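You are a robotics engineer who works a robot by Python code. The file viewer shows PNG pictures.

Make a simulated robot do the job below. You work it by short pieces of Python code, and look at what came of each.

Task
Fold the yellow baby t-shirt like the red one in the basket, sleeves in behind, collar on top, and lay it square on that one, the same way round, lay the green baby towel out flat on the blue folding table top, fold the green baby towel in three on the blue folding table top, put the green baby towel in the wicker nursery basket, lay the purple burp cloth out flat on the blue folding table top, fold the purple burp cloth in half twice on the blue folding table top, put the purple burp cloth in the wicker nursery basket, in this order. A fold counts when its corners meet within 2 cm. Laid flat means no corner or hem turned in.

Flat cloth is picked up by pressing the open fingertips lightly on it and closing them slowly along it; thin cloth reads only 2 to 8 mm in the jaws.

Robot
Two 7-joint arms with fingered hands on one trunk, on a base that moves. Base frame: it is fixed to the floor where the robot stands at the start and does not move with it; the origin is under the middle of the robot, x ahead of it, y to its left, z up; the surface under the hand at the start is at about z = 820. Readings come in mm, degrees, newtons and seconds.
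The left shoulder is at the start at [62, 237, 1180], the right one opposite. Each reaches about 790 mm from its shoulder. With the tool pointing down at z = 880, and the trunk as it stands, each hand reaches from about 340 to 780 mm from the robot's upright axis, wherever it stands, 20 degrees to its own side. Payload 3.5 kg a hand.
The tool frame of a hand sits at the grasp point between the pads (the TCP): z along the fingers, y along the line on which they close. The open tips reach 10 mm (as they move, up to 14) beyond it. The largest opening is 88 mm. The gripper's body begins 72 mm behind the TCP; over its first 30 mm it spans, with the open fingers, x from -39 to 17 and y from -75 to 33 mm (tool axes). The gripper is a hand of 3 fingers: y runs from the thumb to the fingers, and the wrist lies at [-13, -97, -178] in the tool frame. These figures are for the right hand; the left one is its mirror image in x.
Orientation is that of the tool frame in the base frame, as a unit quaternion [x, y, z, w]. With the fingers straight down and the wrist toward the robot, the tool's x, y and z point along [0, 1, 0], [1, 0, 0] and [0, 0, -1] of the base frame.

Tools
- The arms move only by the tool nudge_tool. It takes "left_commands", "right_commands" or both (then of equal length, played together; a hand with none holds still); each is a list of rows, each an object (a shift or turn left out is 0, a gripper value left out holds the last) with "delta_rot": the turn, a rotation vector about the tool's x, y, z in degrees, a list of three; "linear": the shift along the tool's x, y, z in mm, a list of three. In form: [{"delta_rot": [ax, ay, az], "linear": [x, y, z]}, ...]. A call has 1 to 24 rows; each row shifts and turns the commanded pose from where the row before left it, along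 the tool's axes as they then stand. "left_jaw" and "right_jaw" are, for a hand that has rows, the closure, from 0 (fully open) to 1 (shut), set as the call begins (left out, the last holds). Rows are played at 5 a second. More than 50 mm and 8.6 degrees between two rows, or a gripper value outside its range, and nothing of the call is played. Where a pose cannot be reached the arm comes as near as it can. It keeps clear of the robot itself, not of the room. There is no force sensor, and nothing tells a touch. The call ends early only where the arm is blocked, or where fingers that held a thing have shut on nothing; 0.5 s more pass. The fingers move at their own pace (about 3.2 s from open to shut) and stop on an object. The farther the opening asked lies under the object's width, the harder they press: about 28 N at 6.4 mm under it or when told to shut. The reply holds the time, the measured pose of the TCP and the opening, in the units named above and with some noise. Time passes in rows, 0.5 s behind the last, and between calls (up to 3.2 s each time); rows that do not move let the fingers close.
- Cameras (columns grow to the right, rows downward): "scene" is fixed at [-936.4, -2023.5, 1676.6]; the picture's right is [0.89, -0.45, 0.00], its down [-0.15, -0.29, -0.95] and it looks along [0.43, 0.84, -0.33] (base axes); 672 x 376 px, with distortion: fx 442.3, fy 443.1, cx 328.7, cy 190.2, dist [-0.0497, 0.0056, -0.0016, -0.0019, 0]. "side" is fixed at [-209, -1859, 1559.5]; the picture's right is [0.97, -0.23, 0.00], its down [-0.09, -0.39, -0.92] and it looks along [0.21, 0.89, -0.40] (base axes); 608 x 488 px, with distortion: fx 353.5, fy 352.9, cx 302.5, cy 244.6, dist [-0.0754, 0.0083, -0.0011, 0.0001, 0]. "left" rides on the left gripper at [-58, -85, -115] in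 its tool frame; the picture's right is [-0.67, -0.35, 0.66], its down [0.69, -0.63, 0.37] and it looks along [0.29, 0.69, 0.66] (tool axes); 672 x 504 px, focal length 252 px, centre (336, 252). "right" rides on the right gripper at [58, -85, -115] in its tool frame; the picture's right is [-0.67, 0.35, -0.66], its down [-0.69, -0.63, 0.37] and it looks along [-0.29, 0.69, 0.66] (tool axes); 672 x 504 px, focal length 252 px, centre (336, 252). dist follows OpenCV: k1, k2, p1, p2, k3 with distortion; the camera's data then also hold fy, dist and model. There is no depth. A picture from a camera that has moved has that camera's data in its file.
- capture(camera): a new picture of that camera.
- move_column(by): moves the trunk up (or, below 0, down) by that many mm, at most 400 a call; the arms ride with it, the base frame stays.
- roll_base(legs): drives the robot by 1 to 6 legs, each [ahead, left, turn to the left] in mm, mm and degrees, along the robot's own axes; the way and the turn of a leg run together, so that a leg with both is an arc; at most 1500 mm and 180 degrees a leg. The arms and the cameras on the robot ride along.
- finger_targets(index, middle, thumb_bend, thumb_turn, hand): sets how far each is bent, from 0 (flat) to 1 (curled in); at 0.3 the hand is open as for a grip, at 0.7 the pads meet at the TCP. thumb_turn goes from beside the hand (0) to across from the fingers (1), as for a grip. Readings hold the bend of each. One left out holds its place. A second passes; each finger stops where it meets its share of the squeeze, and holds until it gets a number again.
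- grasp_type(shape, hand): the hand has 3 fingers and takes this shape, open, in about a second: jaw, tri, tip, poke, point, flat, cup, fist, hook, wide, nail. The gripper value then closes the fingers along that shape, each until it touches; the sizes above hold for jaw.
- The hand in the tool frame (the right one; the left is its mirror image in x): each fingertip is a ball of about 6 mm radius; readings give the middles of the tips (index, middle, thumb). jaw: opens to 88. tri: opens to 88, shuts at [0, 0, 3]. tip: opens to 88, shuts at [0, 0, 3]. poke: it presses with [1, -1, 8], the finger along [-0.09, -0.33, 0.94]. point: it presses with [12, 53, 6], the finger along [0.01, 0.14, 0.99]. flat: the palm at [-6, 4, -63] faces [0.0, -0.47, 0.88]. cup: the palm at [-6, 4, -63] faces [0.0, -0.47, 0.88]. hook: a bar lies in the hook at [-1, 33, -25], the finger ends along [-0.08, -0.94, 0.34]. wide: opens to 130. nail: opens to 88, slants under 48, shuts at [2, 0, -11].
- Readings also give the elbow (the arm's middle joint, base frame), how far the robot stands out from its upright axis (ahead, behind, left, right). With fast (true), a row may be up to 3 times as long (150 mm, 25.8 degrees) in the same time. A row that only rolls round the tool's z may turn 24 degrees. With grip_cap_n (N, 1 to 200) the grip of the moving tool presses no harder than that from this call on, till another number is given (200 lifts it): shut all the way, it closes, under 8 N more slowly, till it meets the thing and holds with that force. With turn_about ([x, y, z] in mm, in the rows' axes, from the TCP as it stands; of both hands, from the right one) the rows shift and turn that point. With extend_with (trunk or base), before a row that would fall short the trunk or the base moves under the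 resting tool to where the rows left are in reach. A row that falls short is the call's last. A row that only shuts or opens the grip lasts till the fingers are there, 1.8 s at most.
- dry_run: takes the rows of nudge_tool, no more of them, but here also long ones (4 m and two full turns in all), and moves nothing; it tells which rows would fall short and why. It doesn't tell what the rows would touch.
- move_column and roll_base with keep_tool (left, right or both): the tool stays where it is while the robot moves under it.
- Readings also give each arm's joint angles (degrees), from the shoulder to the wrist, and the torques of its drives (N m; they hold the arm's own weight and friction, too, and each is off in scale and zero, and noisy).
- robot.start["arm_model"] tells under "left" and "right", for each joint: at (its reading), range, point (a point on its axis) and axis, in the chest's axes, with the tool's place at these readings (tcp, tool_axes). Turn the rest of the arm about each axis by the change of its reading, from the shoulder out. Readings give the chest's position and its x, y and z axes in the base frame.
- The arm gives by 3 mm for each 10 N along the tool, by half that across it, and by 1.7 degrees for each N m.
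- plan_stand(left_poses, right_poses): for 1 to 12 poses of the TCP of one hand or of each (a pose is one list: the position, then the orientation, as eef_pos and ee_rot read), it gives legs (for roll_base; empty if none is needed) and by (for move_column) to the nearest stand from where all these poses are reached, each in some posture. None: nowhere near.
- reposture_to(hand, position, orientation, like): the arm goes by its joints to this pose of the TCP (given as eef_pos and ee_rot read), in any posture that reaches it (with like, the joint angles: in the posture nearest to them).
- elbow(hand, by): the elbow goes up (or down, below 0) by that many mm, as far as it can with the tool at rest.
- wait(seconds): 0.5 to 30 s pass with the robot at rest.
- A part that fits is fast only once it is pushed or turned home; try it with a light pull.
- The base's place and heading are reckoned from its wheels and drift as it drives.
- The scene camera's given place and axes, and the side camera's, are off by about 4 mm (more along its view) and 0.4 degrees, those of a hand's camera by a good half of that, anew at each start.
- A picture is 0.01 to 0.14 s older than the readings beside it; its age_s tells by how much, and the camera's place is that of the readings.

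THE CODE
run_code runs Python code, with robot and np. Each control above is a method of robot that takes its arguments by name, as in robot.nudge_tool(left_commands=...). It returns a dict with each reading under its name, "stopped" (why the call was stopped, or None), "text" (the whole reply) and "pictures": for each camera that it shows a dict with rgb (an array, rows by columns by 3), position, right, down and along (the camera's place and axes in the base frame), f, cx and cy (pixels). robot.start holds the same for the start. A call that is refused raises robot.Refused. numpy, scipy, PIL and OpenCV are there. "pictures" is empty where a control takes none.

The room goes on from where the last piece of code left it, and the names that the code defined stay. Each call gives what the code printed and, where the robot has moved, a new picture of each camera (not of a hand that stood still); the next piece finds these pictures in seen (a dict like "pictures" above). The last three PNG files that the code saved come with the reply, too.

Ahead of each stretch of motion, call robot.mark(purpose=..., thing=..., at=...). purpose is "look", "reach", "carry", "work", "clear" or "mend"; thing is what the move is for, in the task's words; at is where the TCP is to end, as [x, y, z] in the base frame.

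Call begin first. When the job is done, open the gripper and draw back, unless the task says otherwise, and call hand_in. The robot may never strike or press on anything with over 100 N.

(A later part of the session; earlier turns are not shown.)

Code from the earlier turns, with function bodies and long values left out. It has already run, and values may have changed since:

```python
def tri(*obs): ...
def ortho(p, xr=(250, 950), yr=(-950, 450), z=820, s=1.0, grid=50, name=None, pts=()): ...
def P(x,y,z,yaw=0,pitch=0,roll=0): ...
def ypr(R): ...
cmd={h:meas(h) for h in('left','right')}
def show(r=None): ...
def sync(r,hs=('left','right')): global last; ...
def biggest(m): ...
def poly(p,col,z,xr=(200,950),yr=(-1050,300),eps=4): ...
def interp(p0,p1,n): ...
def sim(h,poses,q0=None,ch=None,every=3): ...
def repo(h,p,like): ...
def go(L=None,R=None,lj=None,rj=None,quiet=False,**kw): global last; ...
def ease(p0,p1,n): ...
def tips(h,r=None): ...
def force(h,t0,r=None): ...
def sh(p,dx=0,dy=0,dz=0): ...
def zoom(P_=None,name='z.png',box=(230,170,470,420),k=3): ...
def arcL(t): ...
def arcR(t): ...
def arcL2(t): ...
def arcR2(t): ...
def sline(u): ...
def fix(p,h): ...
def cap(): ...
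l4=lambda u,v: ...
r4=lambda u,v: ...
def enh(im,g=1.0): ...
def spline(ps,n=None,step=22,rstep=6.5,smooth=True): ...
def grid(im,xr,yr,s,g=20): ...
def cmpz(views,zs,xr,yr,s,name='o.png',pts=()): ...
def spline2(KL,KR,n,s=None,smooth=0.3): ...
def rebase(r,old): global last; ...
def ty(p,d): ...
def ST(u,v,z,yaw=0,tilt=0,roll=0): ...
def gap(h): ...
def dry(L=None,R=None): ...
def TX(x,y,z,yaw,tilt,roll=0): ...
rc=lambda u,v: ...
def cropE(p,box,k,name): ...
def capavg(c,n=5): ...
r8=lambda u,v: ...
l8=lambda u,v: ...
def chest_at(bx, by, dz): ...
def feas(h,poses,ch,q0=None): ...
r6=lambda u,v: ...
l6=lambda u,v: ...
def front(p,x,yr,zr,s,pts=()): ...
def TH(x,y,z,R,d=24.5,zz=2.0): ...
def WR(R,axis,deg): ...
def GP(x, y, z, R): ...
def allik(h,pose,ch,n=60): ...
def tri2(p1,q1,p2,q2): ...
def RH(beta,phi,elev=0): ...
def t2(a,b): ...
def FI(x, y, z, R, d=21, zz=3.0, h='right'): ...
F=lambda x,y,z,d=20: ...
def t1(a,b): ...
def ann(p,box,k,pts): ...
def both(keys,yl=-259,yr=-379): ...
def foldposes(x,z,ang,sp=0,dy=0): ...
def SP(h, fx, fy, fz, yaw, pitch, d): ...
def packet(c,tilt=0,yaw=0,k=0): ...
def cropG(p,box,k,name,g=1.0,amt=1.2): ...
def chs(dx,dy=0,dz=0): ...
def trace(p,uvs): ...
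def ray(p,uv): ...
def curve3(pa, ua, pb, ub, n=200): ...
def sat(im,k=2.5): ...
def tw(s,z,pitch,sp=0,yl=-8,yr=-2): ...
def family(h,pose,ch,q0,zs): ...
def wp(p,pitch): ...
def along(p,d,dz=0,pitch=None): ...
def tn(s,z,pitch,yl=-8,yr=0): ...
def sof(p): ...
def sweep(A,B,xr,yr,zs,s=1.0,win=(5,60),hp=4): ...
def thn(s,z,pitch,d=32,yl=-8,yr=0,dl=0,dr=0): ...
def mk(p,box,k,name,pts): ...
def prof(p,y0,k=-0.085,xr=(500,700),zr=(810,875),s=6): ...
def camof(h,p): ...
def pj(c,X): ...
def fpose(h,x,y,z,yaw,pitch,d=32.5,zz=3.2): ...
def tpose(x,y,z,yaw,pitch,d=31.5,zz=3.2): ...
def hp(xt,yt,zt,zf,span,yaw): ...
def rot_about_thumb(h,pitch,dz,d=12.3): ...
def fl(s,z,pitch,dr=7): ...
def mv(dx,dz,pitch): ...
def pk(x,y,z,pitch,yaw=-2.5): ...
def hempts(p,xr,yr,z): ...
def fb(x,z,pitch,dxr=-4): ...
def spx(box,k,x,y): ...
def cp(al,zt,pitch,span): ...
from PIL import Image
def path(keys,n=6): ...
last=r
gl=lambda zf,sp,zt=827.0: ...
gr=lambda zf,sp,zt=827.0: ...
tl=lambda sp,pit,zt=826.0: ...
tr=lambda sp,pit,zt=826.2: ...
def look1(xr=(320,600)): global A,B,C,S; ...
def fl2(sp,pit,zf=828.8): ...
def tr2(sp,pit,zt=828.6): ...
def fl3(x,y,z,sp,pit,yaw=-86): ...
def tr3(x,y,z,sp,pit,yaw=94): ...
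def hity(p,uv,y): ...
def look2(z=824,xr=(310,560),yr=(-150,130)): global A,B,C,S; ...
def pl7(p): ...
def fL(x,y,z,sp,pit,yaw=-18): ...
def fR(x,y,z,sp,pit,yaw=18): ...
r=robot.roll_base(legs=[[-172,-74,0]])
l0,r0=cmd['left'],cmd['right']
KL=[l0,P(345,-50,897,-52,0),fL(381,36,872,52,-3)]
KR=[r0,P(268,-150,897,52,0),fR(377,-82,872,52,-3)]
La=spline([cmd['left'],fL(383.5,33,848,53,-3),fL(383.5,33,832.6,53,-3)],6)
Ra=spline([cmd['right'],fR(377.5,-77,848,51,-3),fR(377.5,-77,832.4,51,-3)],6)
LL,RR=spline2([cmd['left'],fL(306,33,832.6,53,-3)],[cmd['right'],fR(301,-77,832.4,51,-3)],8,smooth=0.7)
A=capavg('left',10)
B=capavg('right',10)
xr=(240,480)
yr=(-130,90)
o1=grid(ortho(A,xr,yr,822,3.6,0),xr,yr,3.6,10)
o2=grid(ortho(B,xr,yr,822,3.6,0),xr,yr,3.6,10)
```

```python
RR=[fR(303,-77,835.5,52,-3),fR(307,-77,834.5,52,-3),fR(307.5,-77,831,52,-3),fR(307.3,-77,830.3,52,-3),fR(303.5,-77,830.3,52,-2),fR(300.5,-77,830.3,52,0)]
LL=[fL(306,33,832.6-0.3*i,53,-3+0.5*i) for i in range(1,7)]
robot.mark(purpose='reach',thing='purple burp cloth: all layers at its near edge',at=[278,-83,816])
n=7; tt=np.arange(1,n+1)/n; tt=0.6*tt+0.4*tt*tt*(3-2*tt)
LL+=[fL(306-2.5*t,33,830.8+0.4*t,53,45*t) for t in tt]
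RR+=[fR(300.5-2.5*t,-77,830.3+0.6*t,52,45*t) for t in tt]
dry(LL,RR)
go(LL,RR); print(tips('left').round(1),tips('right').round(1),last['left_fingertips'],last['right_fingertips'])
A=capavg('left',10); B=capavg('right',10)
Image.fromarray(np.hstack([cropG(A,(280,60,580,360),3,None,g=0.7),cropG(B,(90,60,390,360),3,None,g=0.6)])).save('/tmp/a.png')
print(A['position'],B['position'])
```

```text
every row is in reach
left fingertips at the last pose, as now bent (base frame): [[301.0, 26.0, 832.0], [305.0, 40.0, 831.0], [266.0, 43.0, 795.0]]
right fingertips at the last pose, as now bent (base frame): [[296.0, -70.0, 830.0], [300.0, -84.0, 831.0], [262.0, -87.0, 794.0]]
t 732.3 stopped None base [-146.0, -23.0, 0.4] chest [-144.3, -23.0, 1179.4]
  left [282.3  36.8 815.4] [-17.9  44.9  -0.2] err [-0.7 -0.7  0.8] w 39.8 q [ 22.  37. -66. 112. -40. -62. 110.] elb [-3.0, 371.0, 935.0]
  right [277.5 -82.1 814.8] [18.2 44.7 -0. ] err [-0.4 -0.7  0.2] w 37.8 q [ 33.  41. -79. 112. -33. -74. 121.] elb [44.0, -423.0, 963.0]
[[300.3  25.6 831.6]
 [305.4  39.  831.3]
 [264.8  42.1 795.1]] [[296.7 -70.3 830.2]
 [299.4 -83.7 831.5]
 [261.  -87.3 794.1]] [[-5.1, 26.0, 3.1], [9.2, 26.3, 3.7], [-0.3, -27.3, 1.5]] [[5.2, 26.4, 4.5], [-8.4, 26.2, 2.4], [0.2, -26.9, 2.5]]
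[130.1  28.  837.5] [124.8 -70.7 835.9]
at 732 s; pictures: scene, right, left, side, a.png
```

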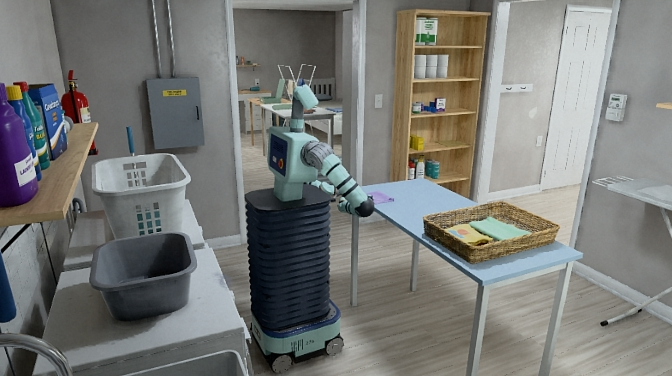

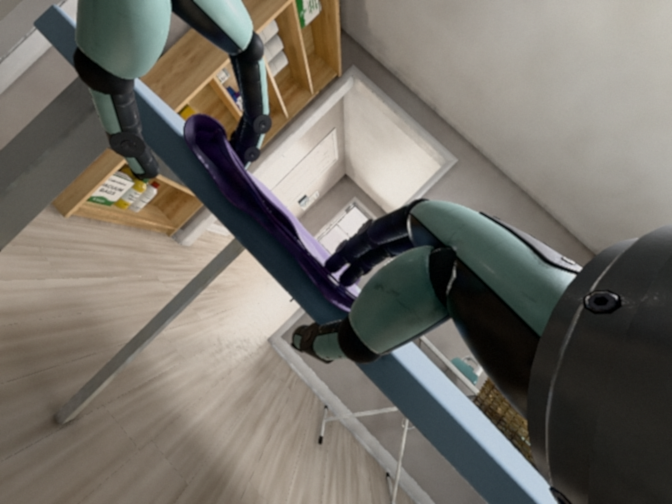

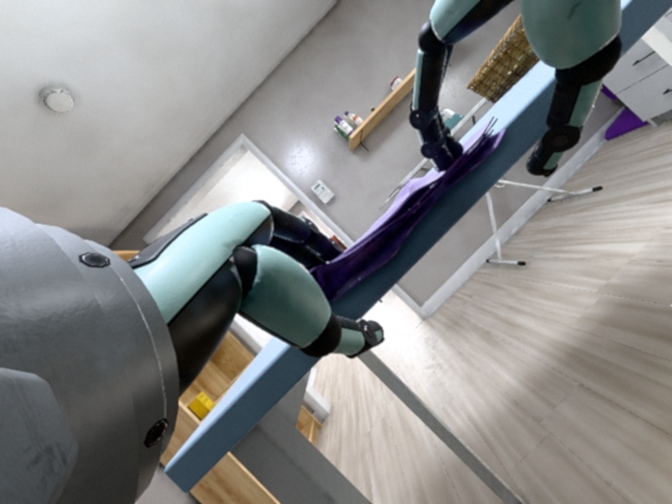

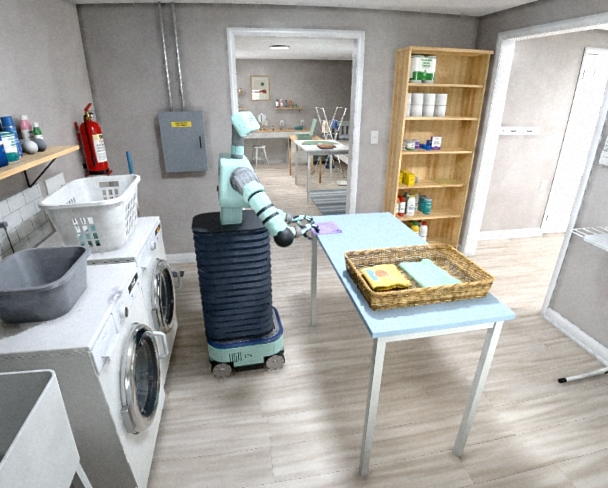

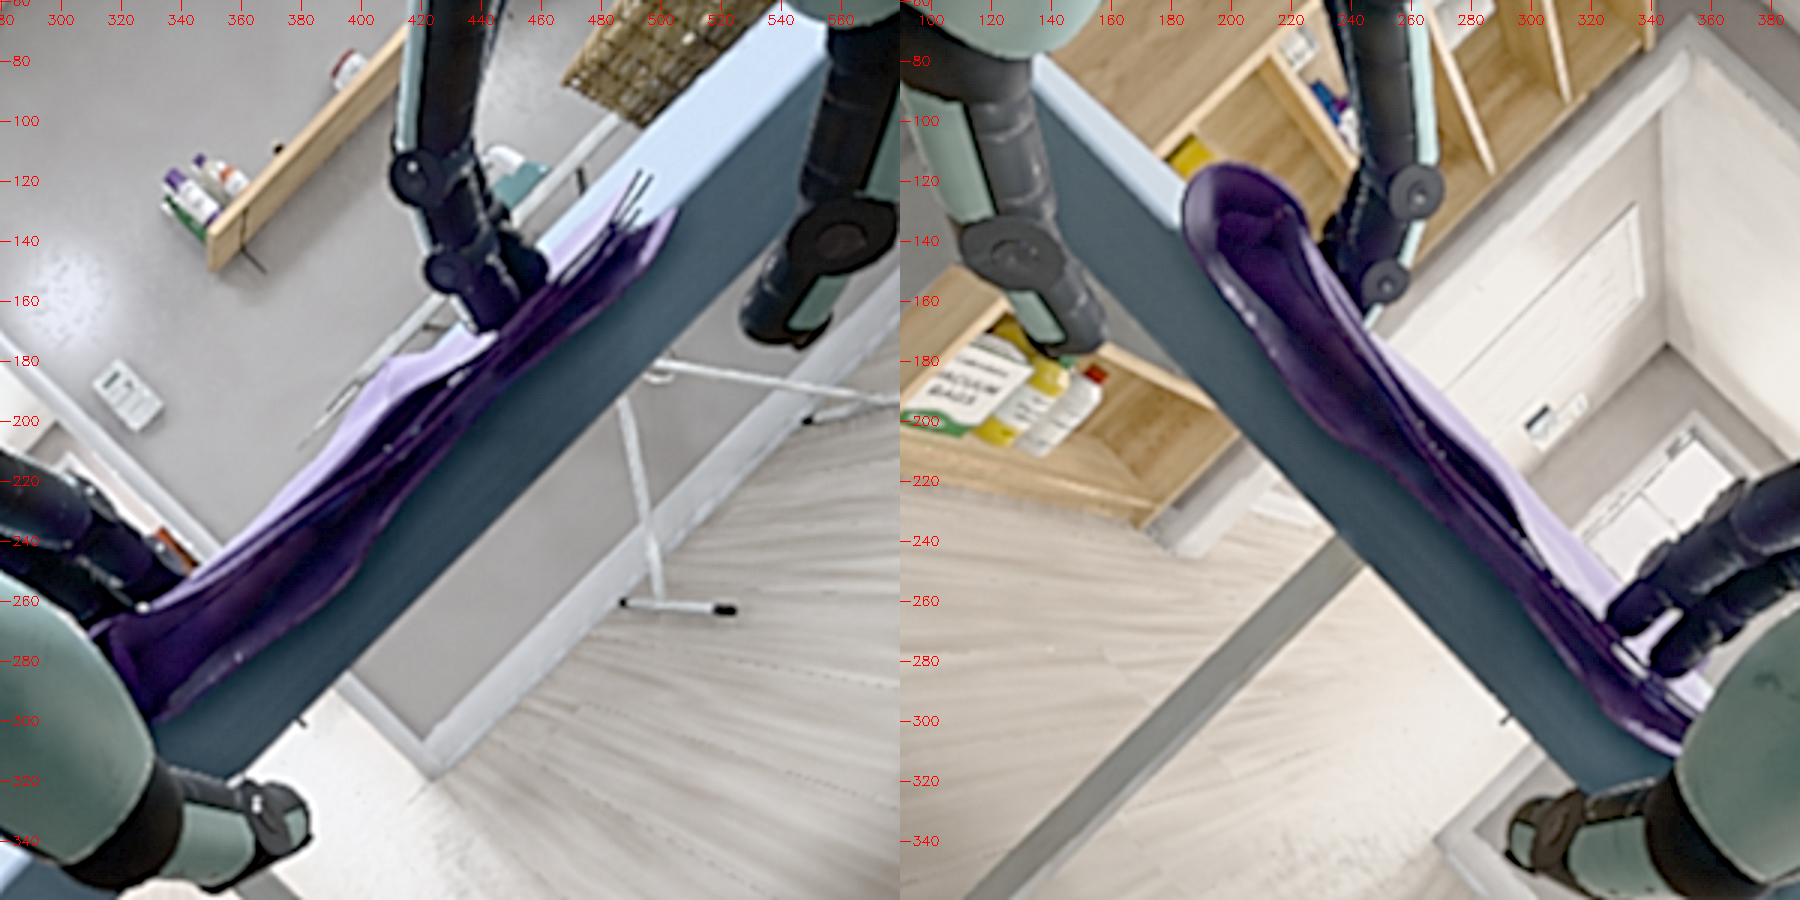

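```python
def hitx(p,uv,x):
    c=np.array(p['position']); dd=np.array(p['along'])+(uv[0]-p['cx'])/p['f']*np.array(p['right'])+(uv[1]-p['cy'])/p['f']*np.array(p['down'])
    return c+dd*(x-c[0])/dd[0]
print('wave',tri((A,(397,251)),(B,(236,205))))
print('wave2',tri((A,(494,149)),(B,(327,299))))
for uv in [(506,129),(494,149),(470,170)]: print(uv,hitx(A,uv,273).round(1))
for uv in [(493,116),(497,118),(492,129)]: print('corner',uv,hitx(A,uv,277).round(1))
for uv in [(184,135),(196,157),(215,183)]: print(uv,hitx(B,uv,277).round(1))
cropG(A,(430,100,530,200),10,'/tmp/a.png',g=0.55)
```

```text
wave (array([279.3,  -1.8, 815.4]), [0.1, 0.1])
wave2 (array([272.9, -82.2, 816.9]), [1.2, 1.2])
(506, 129) [273.  -95.5 821.3]
(494, 149) [273.  -82.1 818.1]
(470, 170) [273.  -63.5 819.4]
corner (493, 116) [277.  -99.2 831.7]
corner (497, 118) [ 277.  -100.   829.2]
corner (492, 129) [277.  -93.1 826.7]
(184, 135) [277.   51.3 822.9]
(196, 157) [277.   36.  818.7]
(215, 183) [277.   16.1 815.9]
at 732 s; pictures: a.png
```

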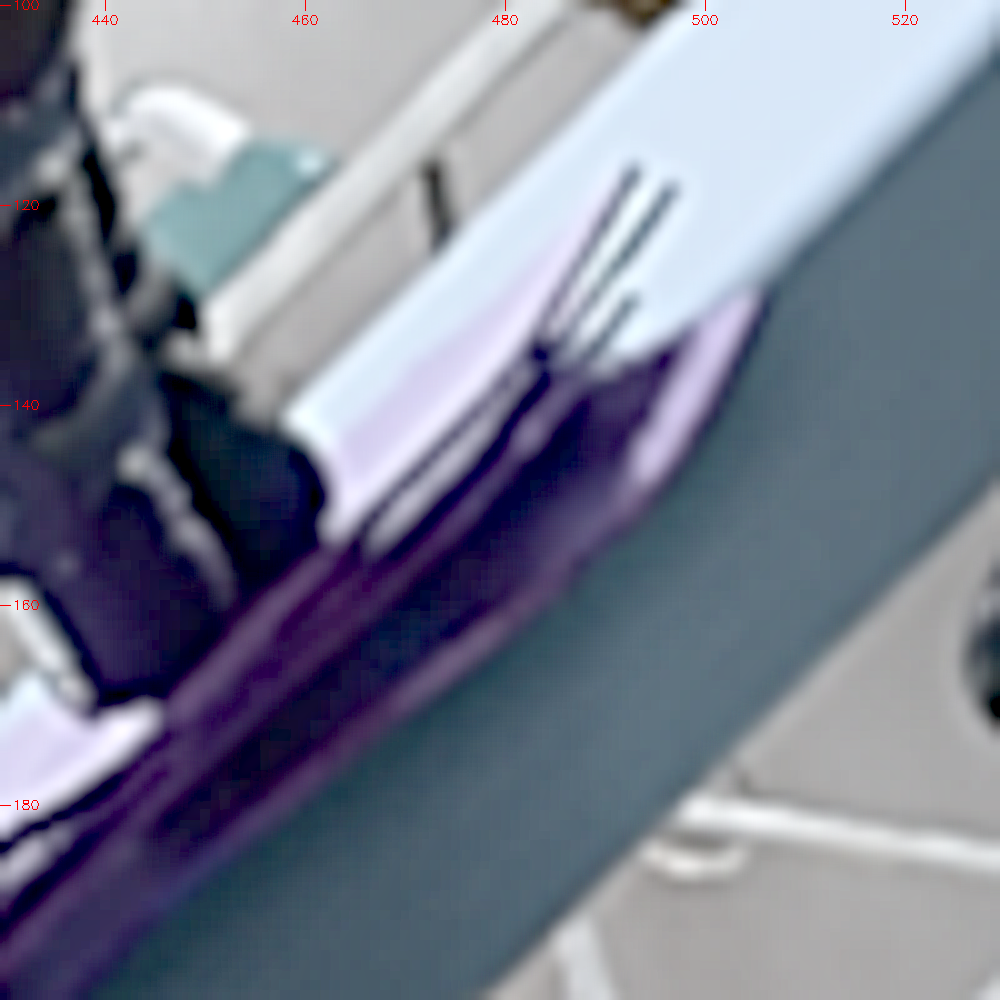

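```python
sp=[51,46,41,35.5,30,25,21,18,16,15,15]
pp=[45,45,45,44,42,38,33,28,25,23,22]; dz=[0,0,0,0,0,0,0.3,0.8,1.3,1.8,2.2]
LL=[fL(303.5,33,831.2+d,s,p) for s,p,d in zip(sp,pp,dz)]
RR=[fR(298,-77,830.9+d,s,p) for s,p,d in zip(sp,pp,dz)]
go(LL,RR,lj=1,rj=1,grip_cap_n=16)
print(gap('left'),gap('right'),tips('left').round(1),tips('right').round(1))
robot.mark(purpose='carry',thing='purple burp cloth to the wicker nursery basket',at=[565,-775,878])
L2=wp(sh(cmd['left'],dx=20,dz=50),20);R2=wp(sh(cmd['right'],dx=20,dz=50),20)
go(interp(cmd['left'],L2,5),interp(cmd['right'],R2,5))
print(gap('left'),gap('right'),last['left_fingertips'],last['right_fingertips'])
A=capavg('left',10); B=capavg('right',10)
Image.fromarray(np.hstack([cropG(A,(280,60,580,360),3,None,g=0.7),cropG(B,(90,60,390,360),3,None,g=0.6)])).save('/tmp/a.png')
C=capavg('scene',14); S=capavg('side',14)
i1=cropG(C,(335,165,415,220),10,None); i2=cropG(S,(290,195,370,250),10,None)
Image.fromarray(np.hstack([i1,i2])).save('/tmp/c.png')
```

```text
t 734.9 stopped None base [-146.0, -23.0, 0.4] chest [-143.9, -22.7, 1179.2]
  left [294.6  33.1 834.5] [-17.9  22.1  -0.2] err [-0.6 -0.5  1.1] w 0.0 q [ 33.  37. -60. 119.  10. -76.  88.] elb [51.0, 364.0, 958.0]
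  right [288.8 -76.8 834.4] [18.4 22.  -0.1] err [-0.9  0.8  1.3] w 0.0 q [ 43.  42. -72. 121.  12. -80. 102.] elb [91.0, -419.0, 997.0]
13.2 14.0 [[299.3  28.4 832.8]
 [301.7  38.6 832.5]
 [287.8  35.  828.5]] [[295.8 -72.7 833.3]
 [298.7 -83.9 832.9]
 [283.6 -79.2 828.4]]
t 736.4 stopped None base [-146.0, -23.0, 0.4] chest [-143.1, -23.0, 1179.4]
  left [315.   33.4 884.4] [-18.   19.8   0. ] err [-0.2 -0.2  1. ] w 0.0 q [ 39.  38. -55. 122.  25. -84.  85.] elb [80.0, 361.0, 979.0]
  right [309.6 -77.6 883.2] [18.1 19.9 -0.4] err [-0.1 -0.   0.1] w 0.0 q [ 49.  44. -67. 124.  26. -86.  99.] elb [115.0, -418.0, 1024.0]
13.2 14.3 [[-5.5, 4.9, 4.3], [7.4, 4.0, 3.7], [-0.3, -8.8, 2.9]] [[1.9, 7.5, 4.4], [-8.7, 6.1, 3.7], [-0.6, -7.5, 3.4]]
at 736 s; pictures: scene, right, left, side, a.png, c.png
```

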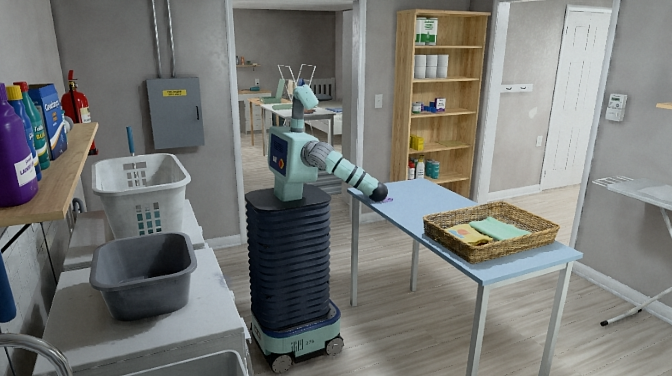

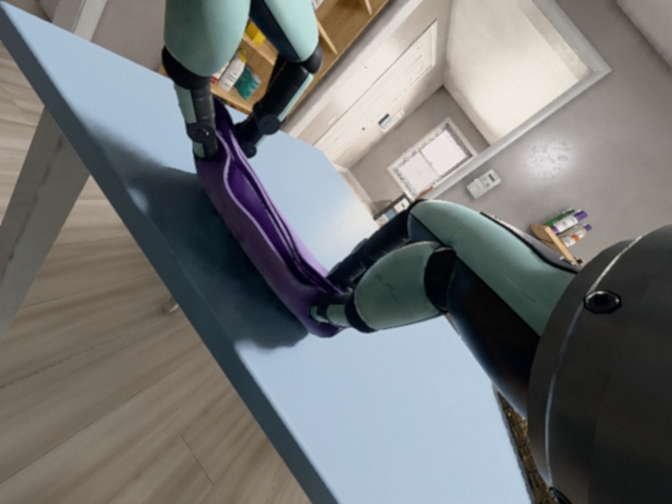

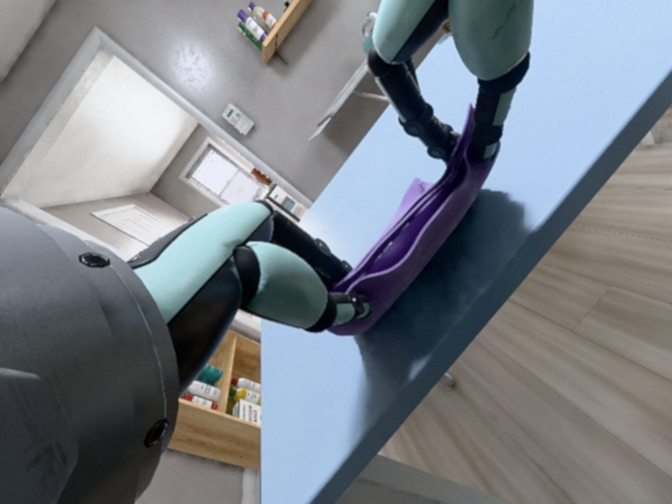

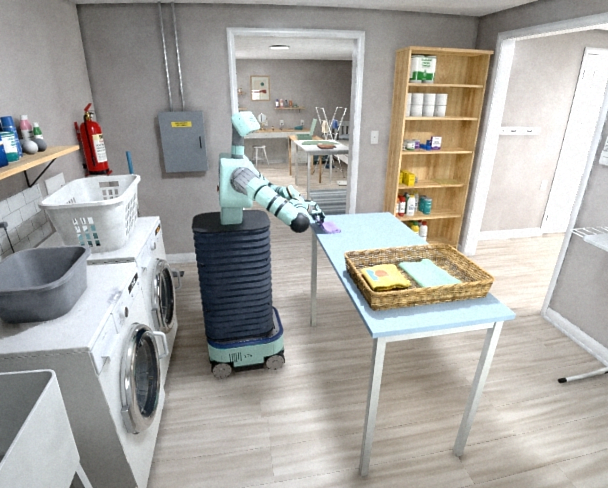

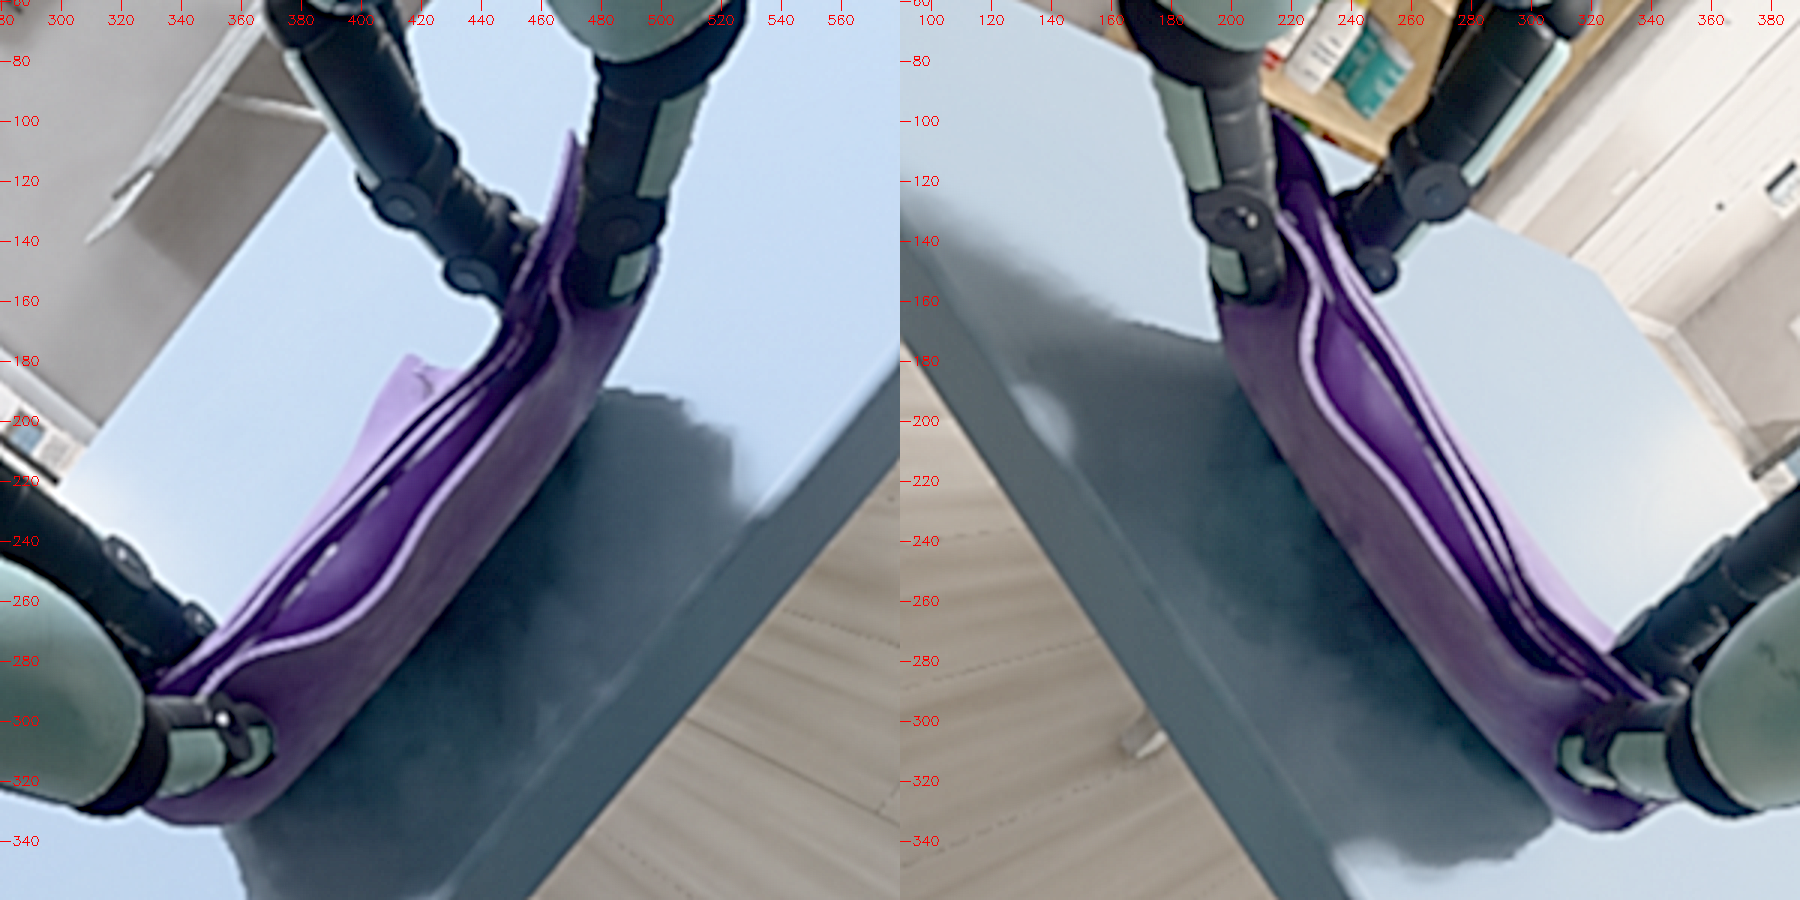

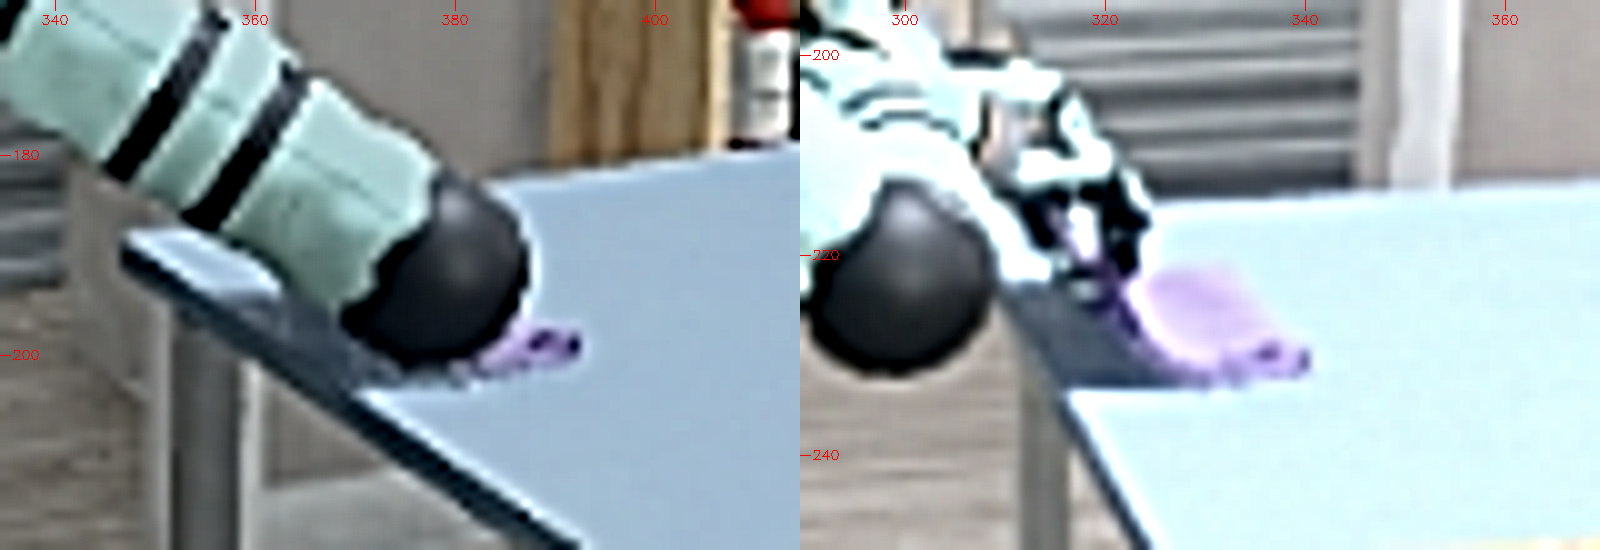

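```python
show(last)
print(cmd)
```

```text
t 736.4 stopped None base [-146.0, -23.0, 0.4] chest [-143.1, -23.0, 1179.4]
  left [315.   33.4 884.4] [-18.   19.8   0. ] err [-0.2 -0.2  1. ] w 0.0 q [ 39.  38. -55. 122.  25. -84.  85.] elb [80.0, 361.0, 979.0]
  right [309.6 -77.6 883.2] [18.1 19.9 -0.4] err [-0.1 -0.   0.1] w 0.0 q [ 49.  44. -67. 124.  26. -86.  99.] elb [115.0, -418.0, 1024.0]
{'left': (array([315.2,  33.6, 883.4]), Rotation.from_matrix(array([[ 0.3,  0.9,  0.3],
                            [ 1. , -0.3, -0.1],
                            [ 0. ,  0.3, -0.9]]))), 'right': (array([309.7, -77.6, 883.1]), Rotation.from_matrix(array([[-0.3,  0.9,  0.3],
                            [ 1. ,  0.3,  0.1],
                            [-0. ,  0.3, -0.9]])))}
at 736 s; pictures: none, as the robot has not moved
```

```python
A=capavg('left',3);B=capavg('right',3);S=capavg('side',4);C=capavg('scene',4)
Image.fromarray(np.hstack([A['rgb'],B['rgb']])).save('ab.png')
cropG(S,(250,150,520,330),4,'s.png')
cropG(C,(230,100,520,290),4,'c.png')
print(tips('left'),tips('right'),gap('left'),gap('right'))
print([k for k in last.keys()])
KL=[cmd['left'],P(350,33,945,-18,20),P(400,33,1010,-18,16),P(430,33,1105,-18,12)]
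KR=[cmd['right'],P(345,-78,945,18,20),P(397,-78,1010,18,16),P(430,-78,1105,18,12)]
L,R=spline2(KL,KR,14)
sim('left',L);sim('right',R)
dry(L,R)
```

```text
[[319.1  26.3 882. ]
 [322.1  38.9 882.3]
 [308.   35.4 878.7]] [[317.2 -73.2 881.6]
 [318.9 -83.7 881.8]
 [304.2 -80.  877.5]] 13.2 14.3
['stopped', 'text', 't', 'left_eef_pos', 'left_ee_rot', 'left_width', 'left_shape', 'left_bend', 'left_fingertips', 'left_joint angles', 'left_joint torques', 'left_elbow', 'right_eef_pos', 'right_ee_rot', 'right_width', 'right_shape', 'right_bend', 'right_fingertips', 'right_joint angles', 'right_joint torques', 'right_elbow', "left joints allow a turn about the tool's z of", "right joints allow a turn about the tool's z of", 'trunk travel left (down, up)', 'robot x, y, heading', 'stands out', 'chest position', 'chest axes', 'pictures']
   left [337.5  33.1 924.9] [-18.  20.   0.] q [ 44.  38. -51. 121.  34. -87.  83.] e 0 a 0 elb [104. 357. 997.]
   left [372.2  33.  972.5] [-18.   18.3  -0. ] q [ 52.  38. -47. 117.  46. -90.  81.] e 0 a 0 elb [ 136.  347. 1029.]
   left [ 405.7   33.  1022.5] [-18.   15.4  -0. ] q [ 62.  37. -43. 109.  58. -94.  77.] e 0 a 0 elb [ 165.  334. 1068.]
   left [ 424.2   33.  1075. ] [-18.   13.2   0. ] q [ 70.  37. -40. 103.  69. -98.  76.] e 0 a 0 elb [ 185.  321. 1106.]
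   left [ 430.   33. 1105.] [-18.  12.   0.] q [  74.   37.  -39.  100.   74. -101.   75.] e 0 a 0 elb [ 193.  314. 1128.]
   right [332.2 -77.9 924.9] [18. 20.  0.] q [ 55.  46. -64. 123.  34. -85.  97.] e 0 a 0 elb [ 132. -418. 1051.]
   right [367.9 -78.  972.5] [18.  18.3  0. ] q [ 63.  47. -60. 119.  47. -85.  92.] e 0 a 0 elb [ 155. -412. 1088.]
   right [ 403.2  -78.  1022.5] [18.  15.4  0. ] q [ 71.  47. -57. 111.  60. -84.  86.] e 0 a 0 elb [ 175. -400. 1128.]
   right [ 423.3  -78.  1075. ] [18.  13.2  0. ] q [ 79.  47. -55. 105.  72. -87.  81.] e 0 a 0 elb [ 186. -389. 1164.]
   right [ 430.  -78. 1105.] [18. 12.  0.] q [ 83.  47. -54. 101.  77. -89.  79.] e 0 a 0 elb [ 191. -382. 1184.]
every row is in reach
left fingertips at the last pose, as now bent (base frame): [[435.0, 27.0, 1102.0], [438.0, 40.0, 1102.0], [423.0, 35.0, 1100.0]]
right fingertips at the last pose, as now bent (base frame): [[437.0, -73.0, 1102.0], [439.0, -84.0, 1102.0], [425.0, -80.0, 1101.0]]
at 736 s; pictures: scene, side, ab.png, s.png, c.png
```

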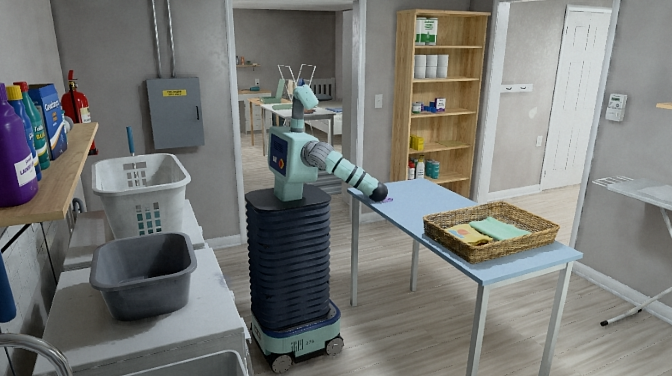

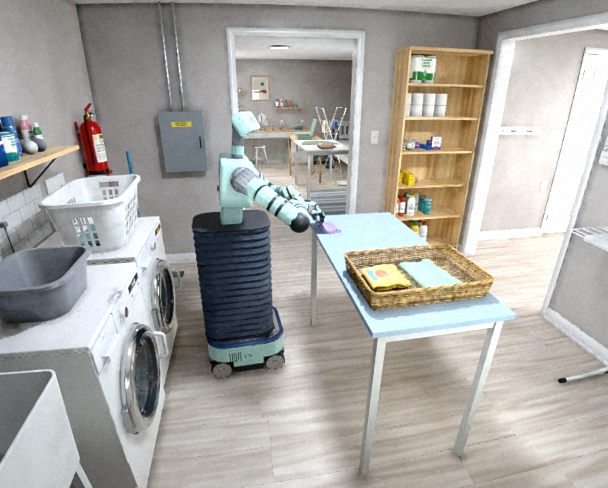

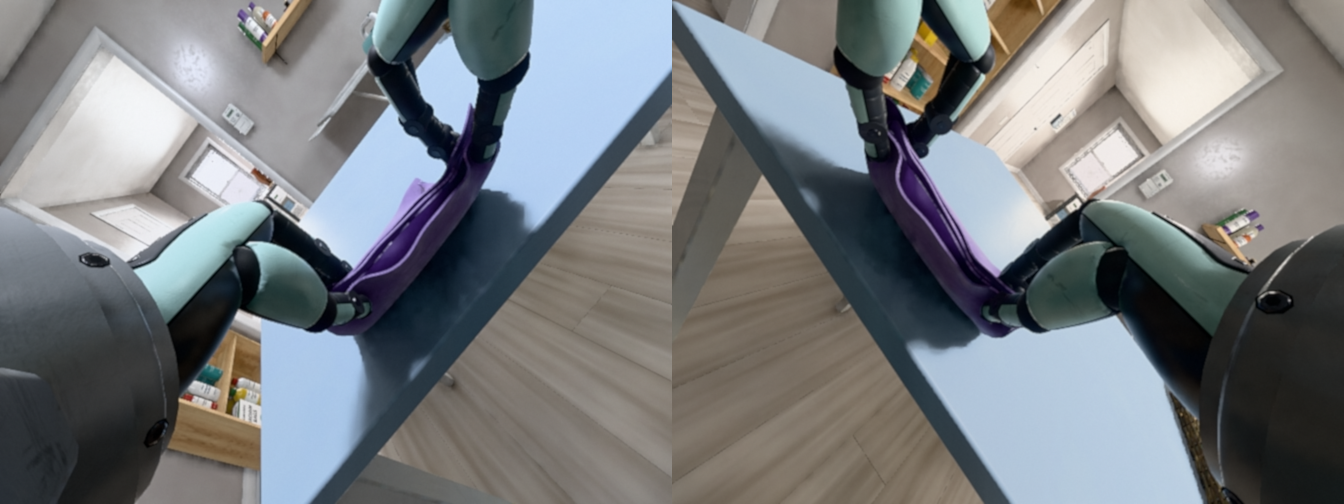

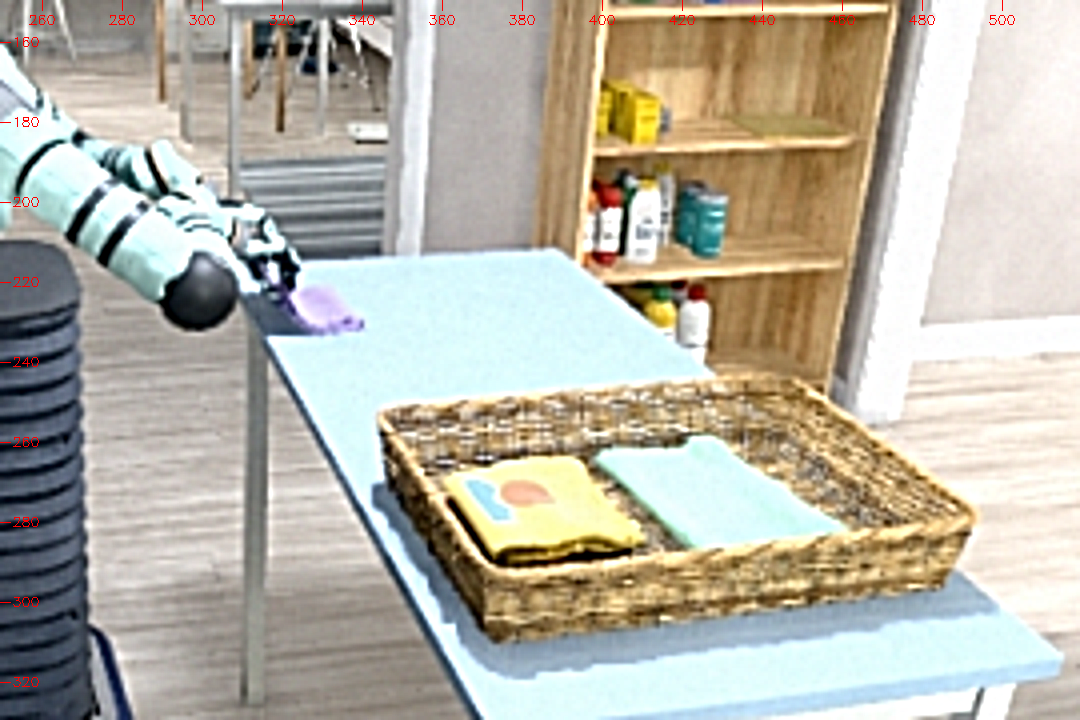

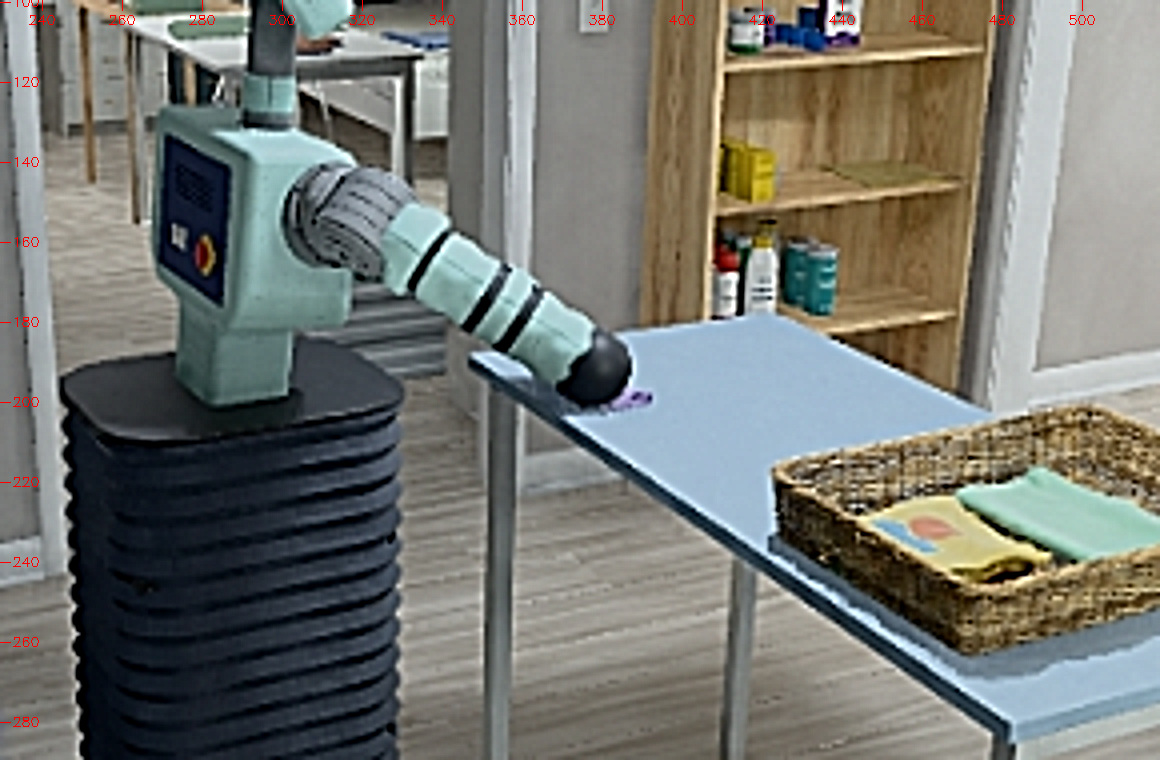

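```python
robot.mark(purpose="carry",thing="purple burp cloth to the wicker nursery basket",at=[440,-22,1085])
KL=[cmd['left'],P(350,33,935,-18,20),P(405,33,995,-18,18),P(440,33,1085,-18,16)]
KR=[cmd['right'],P(346,-78,935,18,20),P(403,-78,995,18,18),P(440,-78,1085,18,16)]
L,R=spline2(KL,KR,15)
r=go(L,R)
print(gap('left'),gap('right'))
A=capavg('left',3);B=capavg('right',3);S=capavg('side',4);C=capavg('scene',4)
Image.fromarray(np.hstack([A['rgb'],B['rgb']])).save('ab.png')
cropG(S,(280,140,400,260),7,'s.png')
cropG(C,(330,100,450,220),7,'c.png')
```

```text
t 739.7 stopped None base [-146.0, -23.0, 0.4] chest [-141.7, -23.0, 1178.6]
  left [ 441.1   33.5 1085.4] [-18.   15.7  -0.2] err [1.1 0.5 0.4] w 0.0 q [ 71.  38. -40. 102.  67. -95.  74.] elb [186.0, 321.0, 1112.0]
  right [ 440.7  -77.4 1084.7] [18.3 16.  -0.4] err [ 0.7  0.6 -0.3] w 0.0 q [ 80.  46. -55. 103.  69. -84.  80.] elb [188.0, -387.0, 1167.0]
13.2 14.3
at 740 s; pictures: scene, right, left, side, ab.png, s.png, c.png
```

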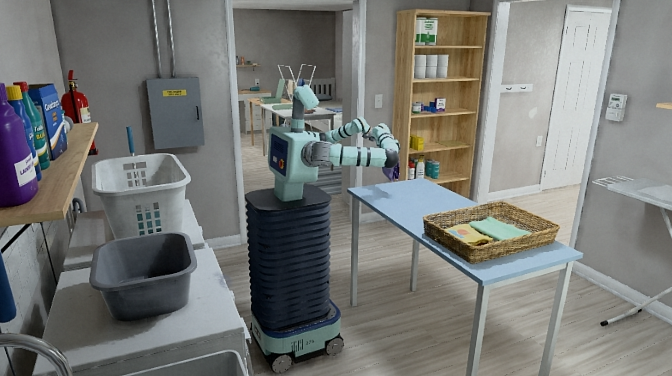

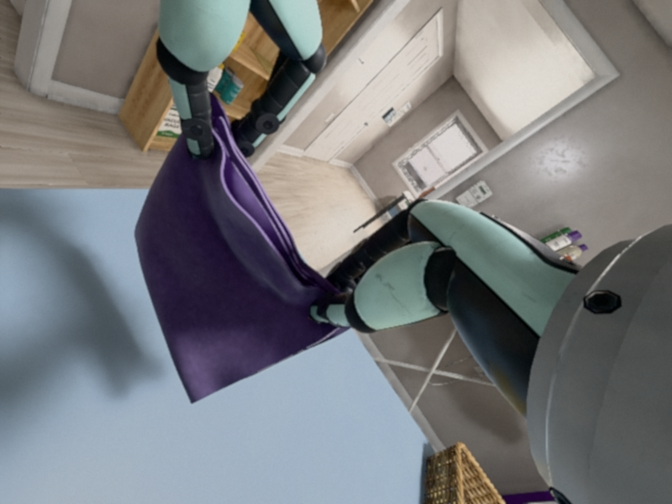

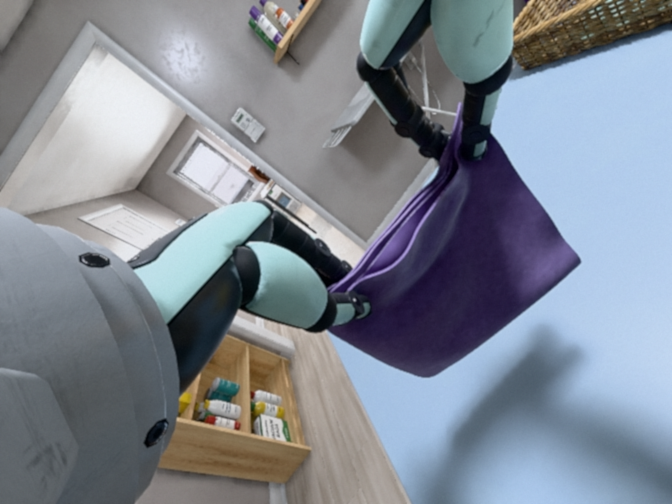

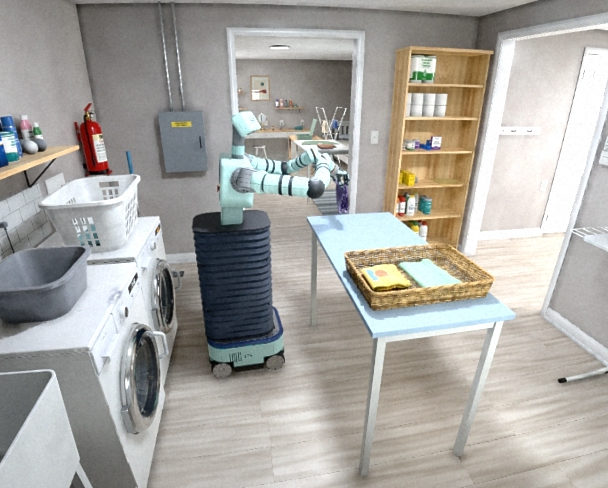

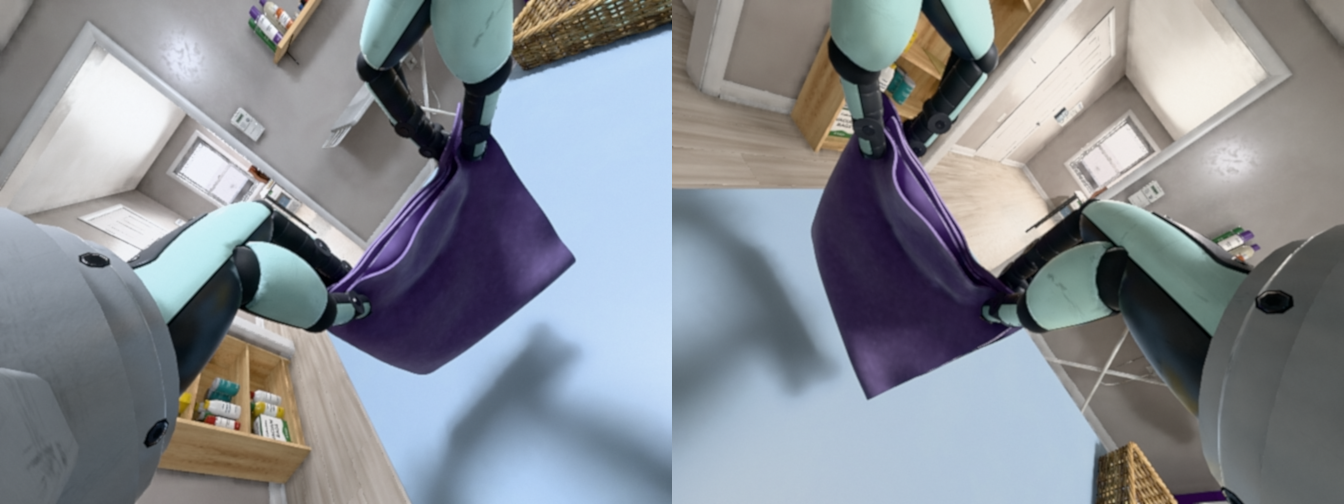

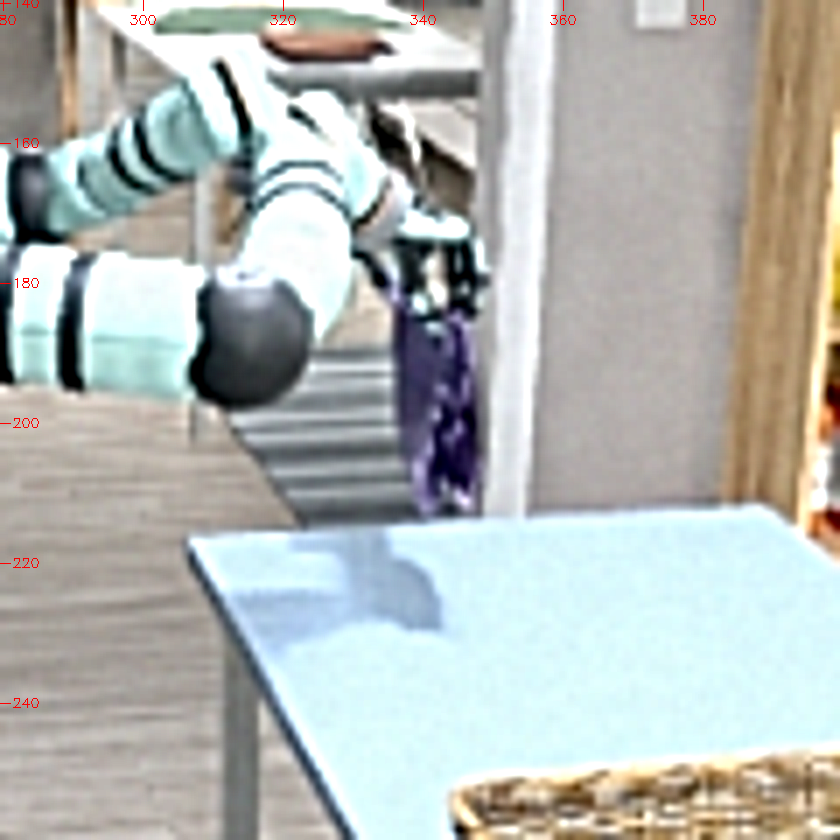

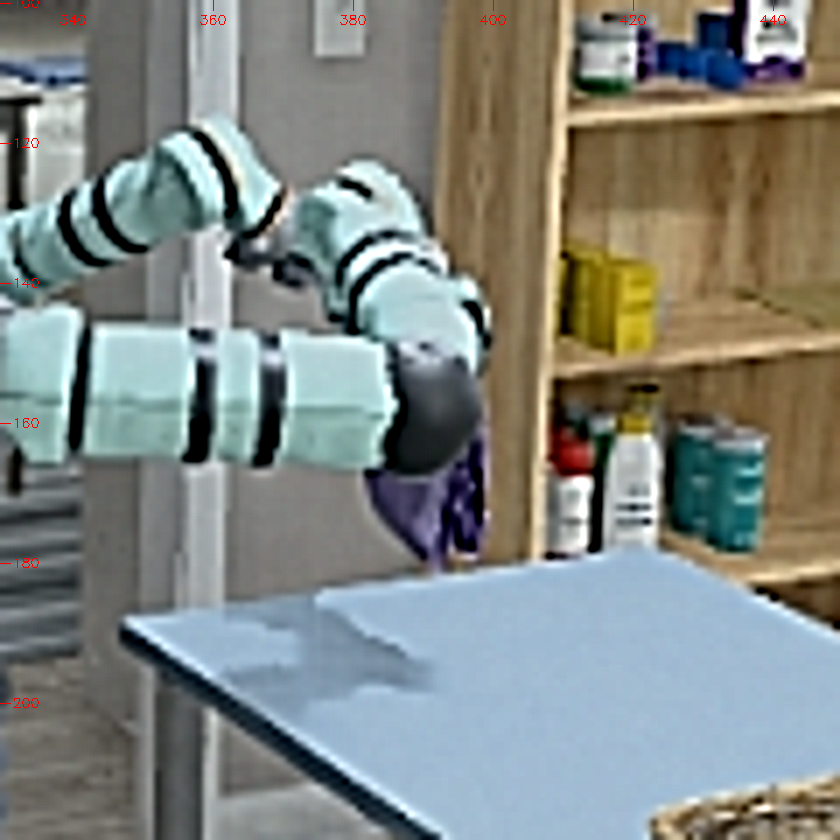

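```python
print(tri((A,(575,260)),(B,(195,399))))
print(tri((A,(425,373)),(B,(140,232))))
print(hity(S,(339.5,213),-100), hity(S,(345.5,212),-100))
print(hity(C,(391,180),-100), hity(C,(396.5,178.5),-100))
print(last['stands out'])
```

```text
(array([420.2, -86.4, 950.7]), [1.6, 1.6])
(array([460.8,  58.4, 953.6]), [1.9, 1.9])
[ 420.  -100.   931.4] [ 454.9 -100.   934.5]
[ 423.1 -100.   935.2] [ 459.7 -100.   938.7]
[620.0, 250.0, 420.0, 430.0]
at 740 s; pictures: none, as the robot has not moved
```

```python
robot.mark(purpose="carry",thing="purple burp cloth to the wicker nursery basket",at=[600,-718,1085])
r=robot.roll_base(legs=[[155,-696,0]])
print(r['stopped']); sync(r); show(r)
print(gap('left'),gap('right'))
A=capavg('left',4);B=capavg('right',4);S=capavg('side',5);C=capavg('scene',5)
Image.fromarray(np.hstack([A['rgb'],B['rgb']])).save('ab.png')
cropG(S,(330,170,510,320),6,'s.png')
cropG(C,(400,120,580,280),6,'c.png')
```

```text
None
t 743.7 stopped None base [-1.1, -737.4, -0.4] chest [7.1, -741.6, 1178.5]
  left [ 589.7 -687.3 1085. ] [-18.3  15.6  -0. ] err [0. 0. 0.] w 0.0 q [ 71.  38. -40. 102.  67. -95.  74.] elb [336.0, -395.0, 1112.0]
  right [ 588.5 -797.9 1084.7] [17.9 15.7  0.2] err [0. 0. 0.] w 0.0 q [ 80.  46. -54. 103.  70. -84.  80.] elb [335.0, -1104.0, 1168.0]
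13.2 14.3
at 744 s; pictures: scene, right, left, side, ab.png, s.png, c.png
```

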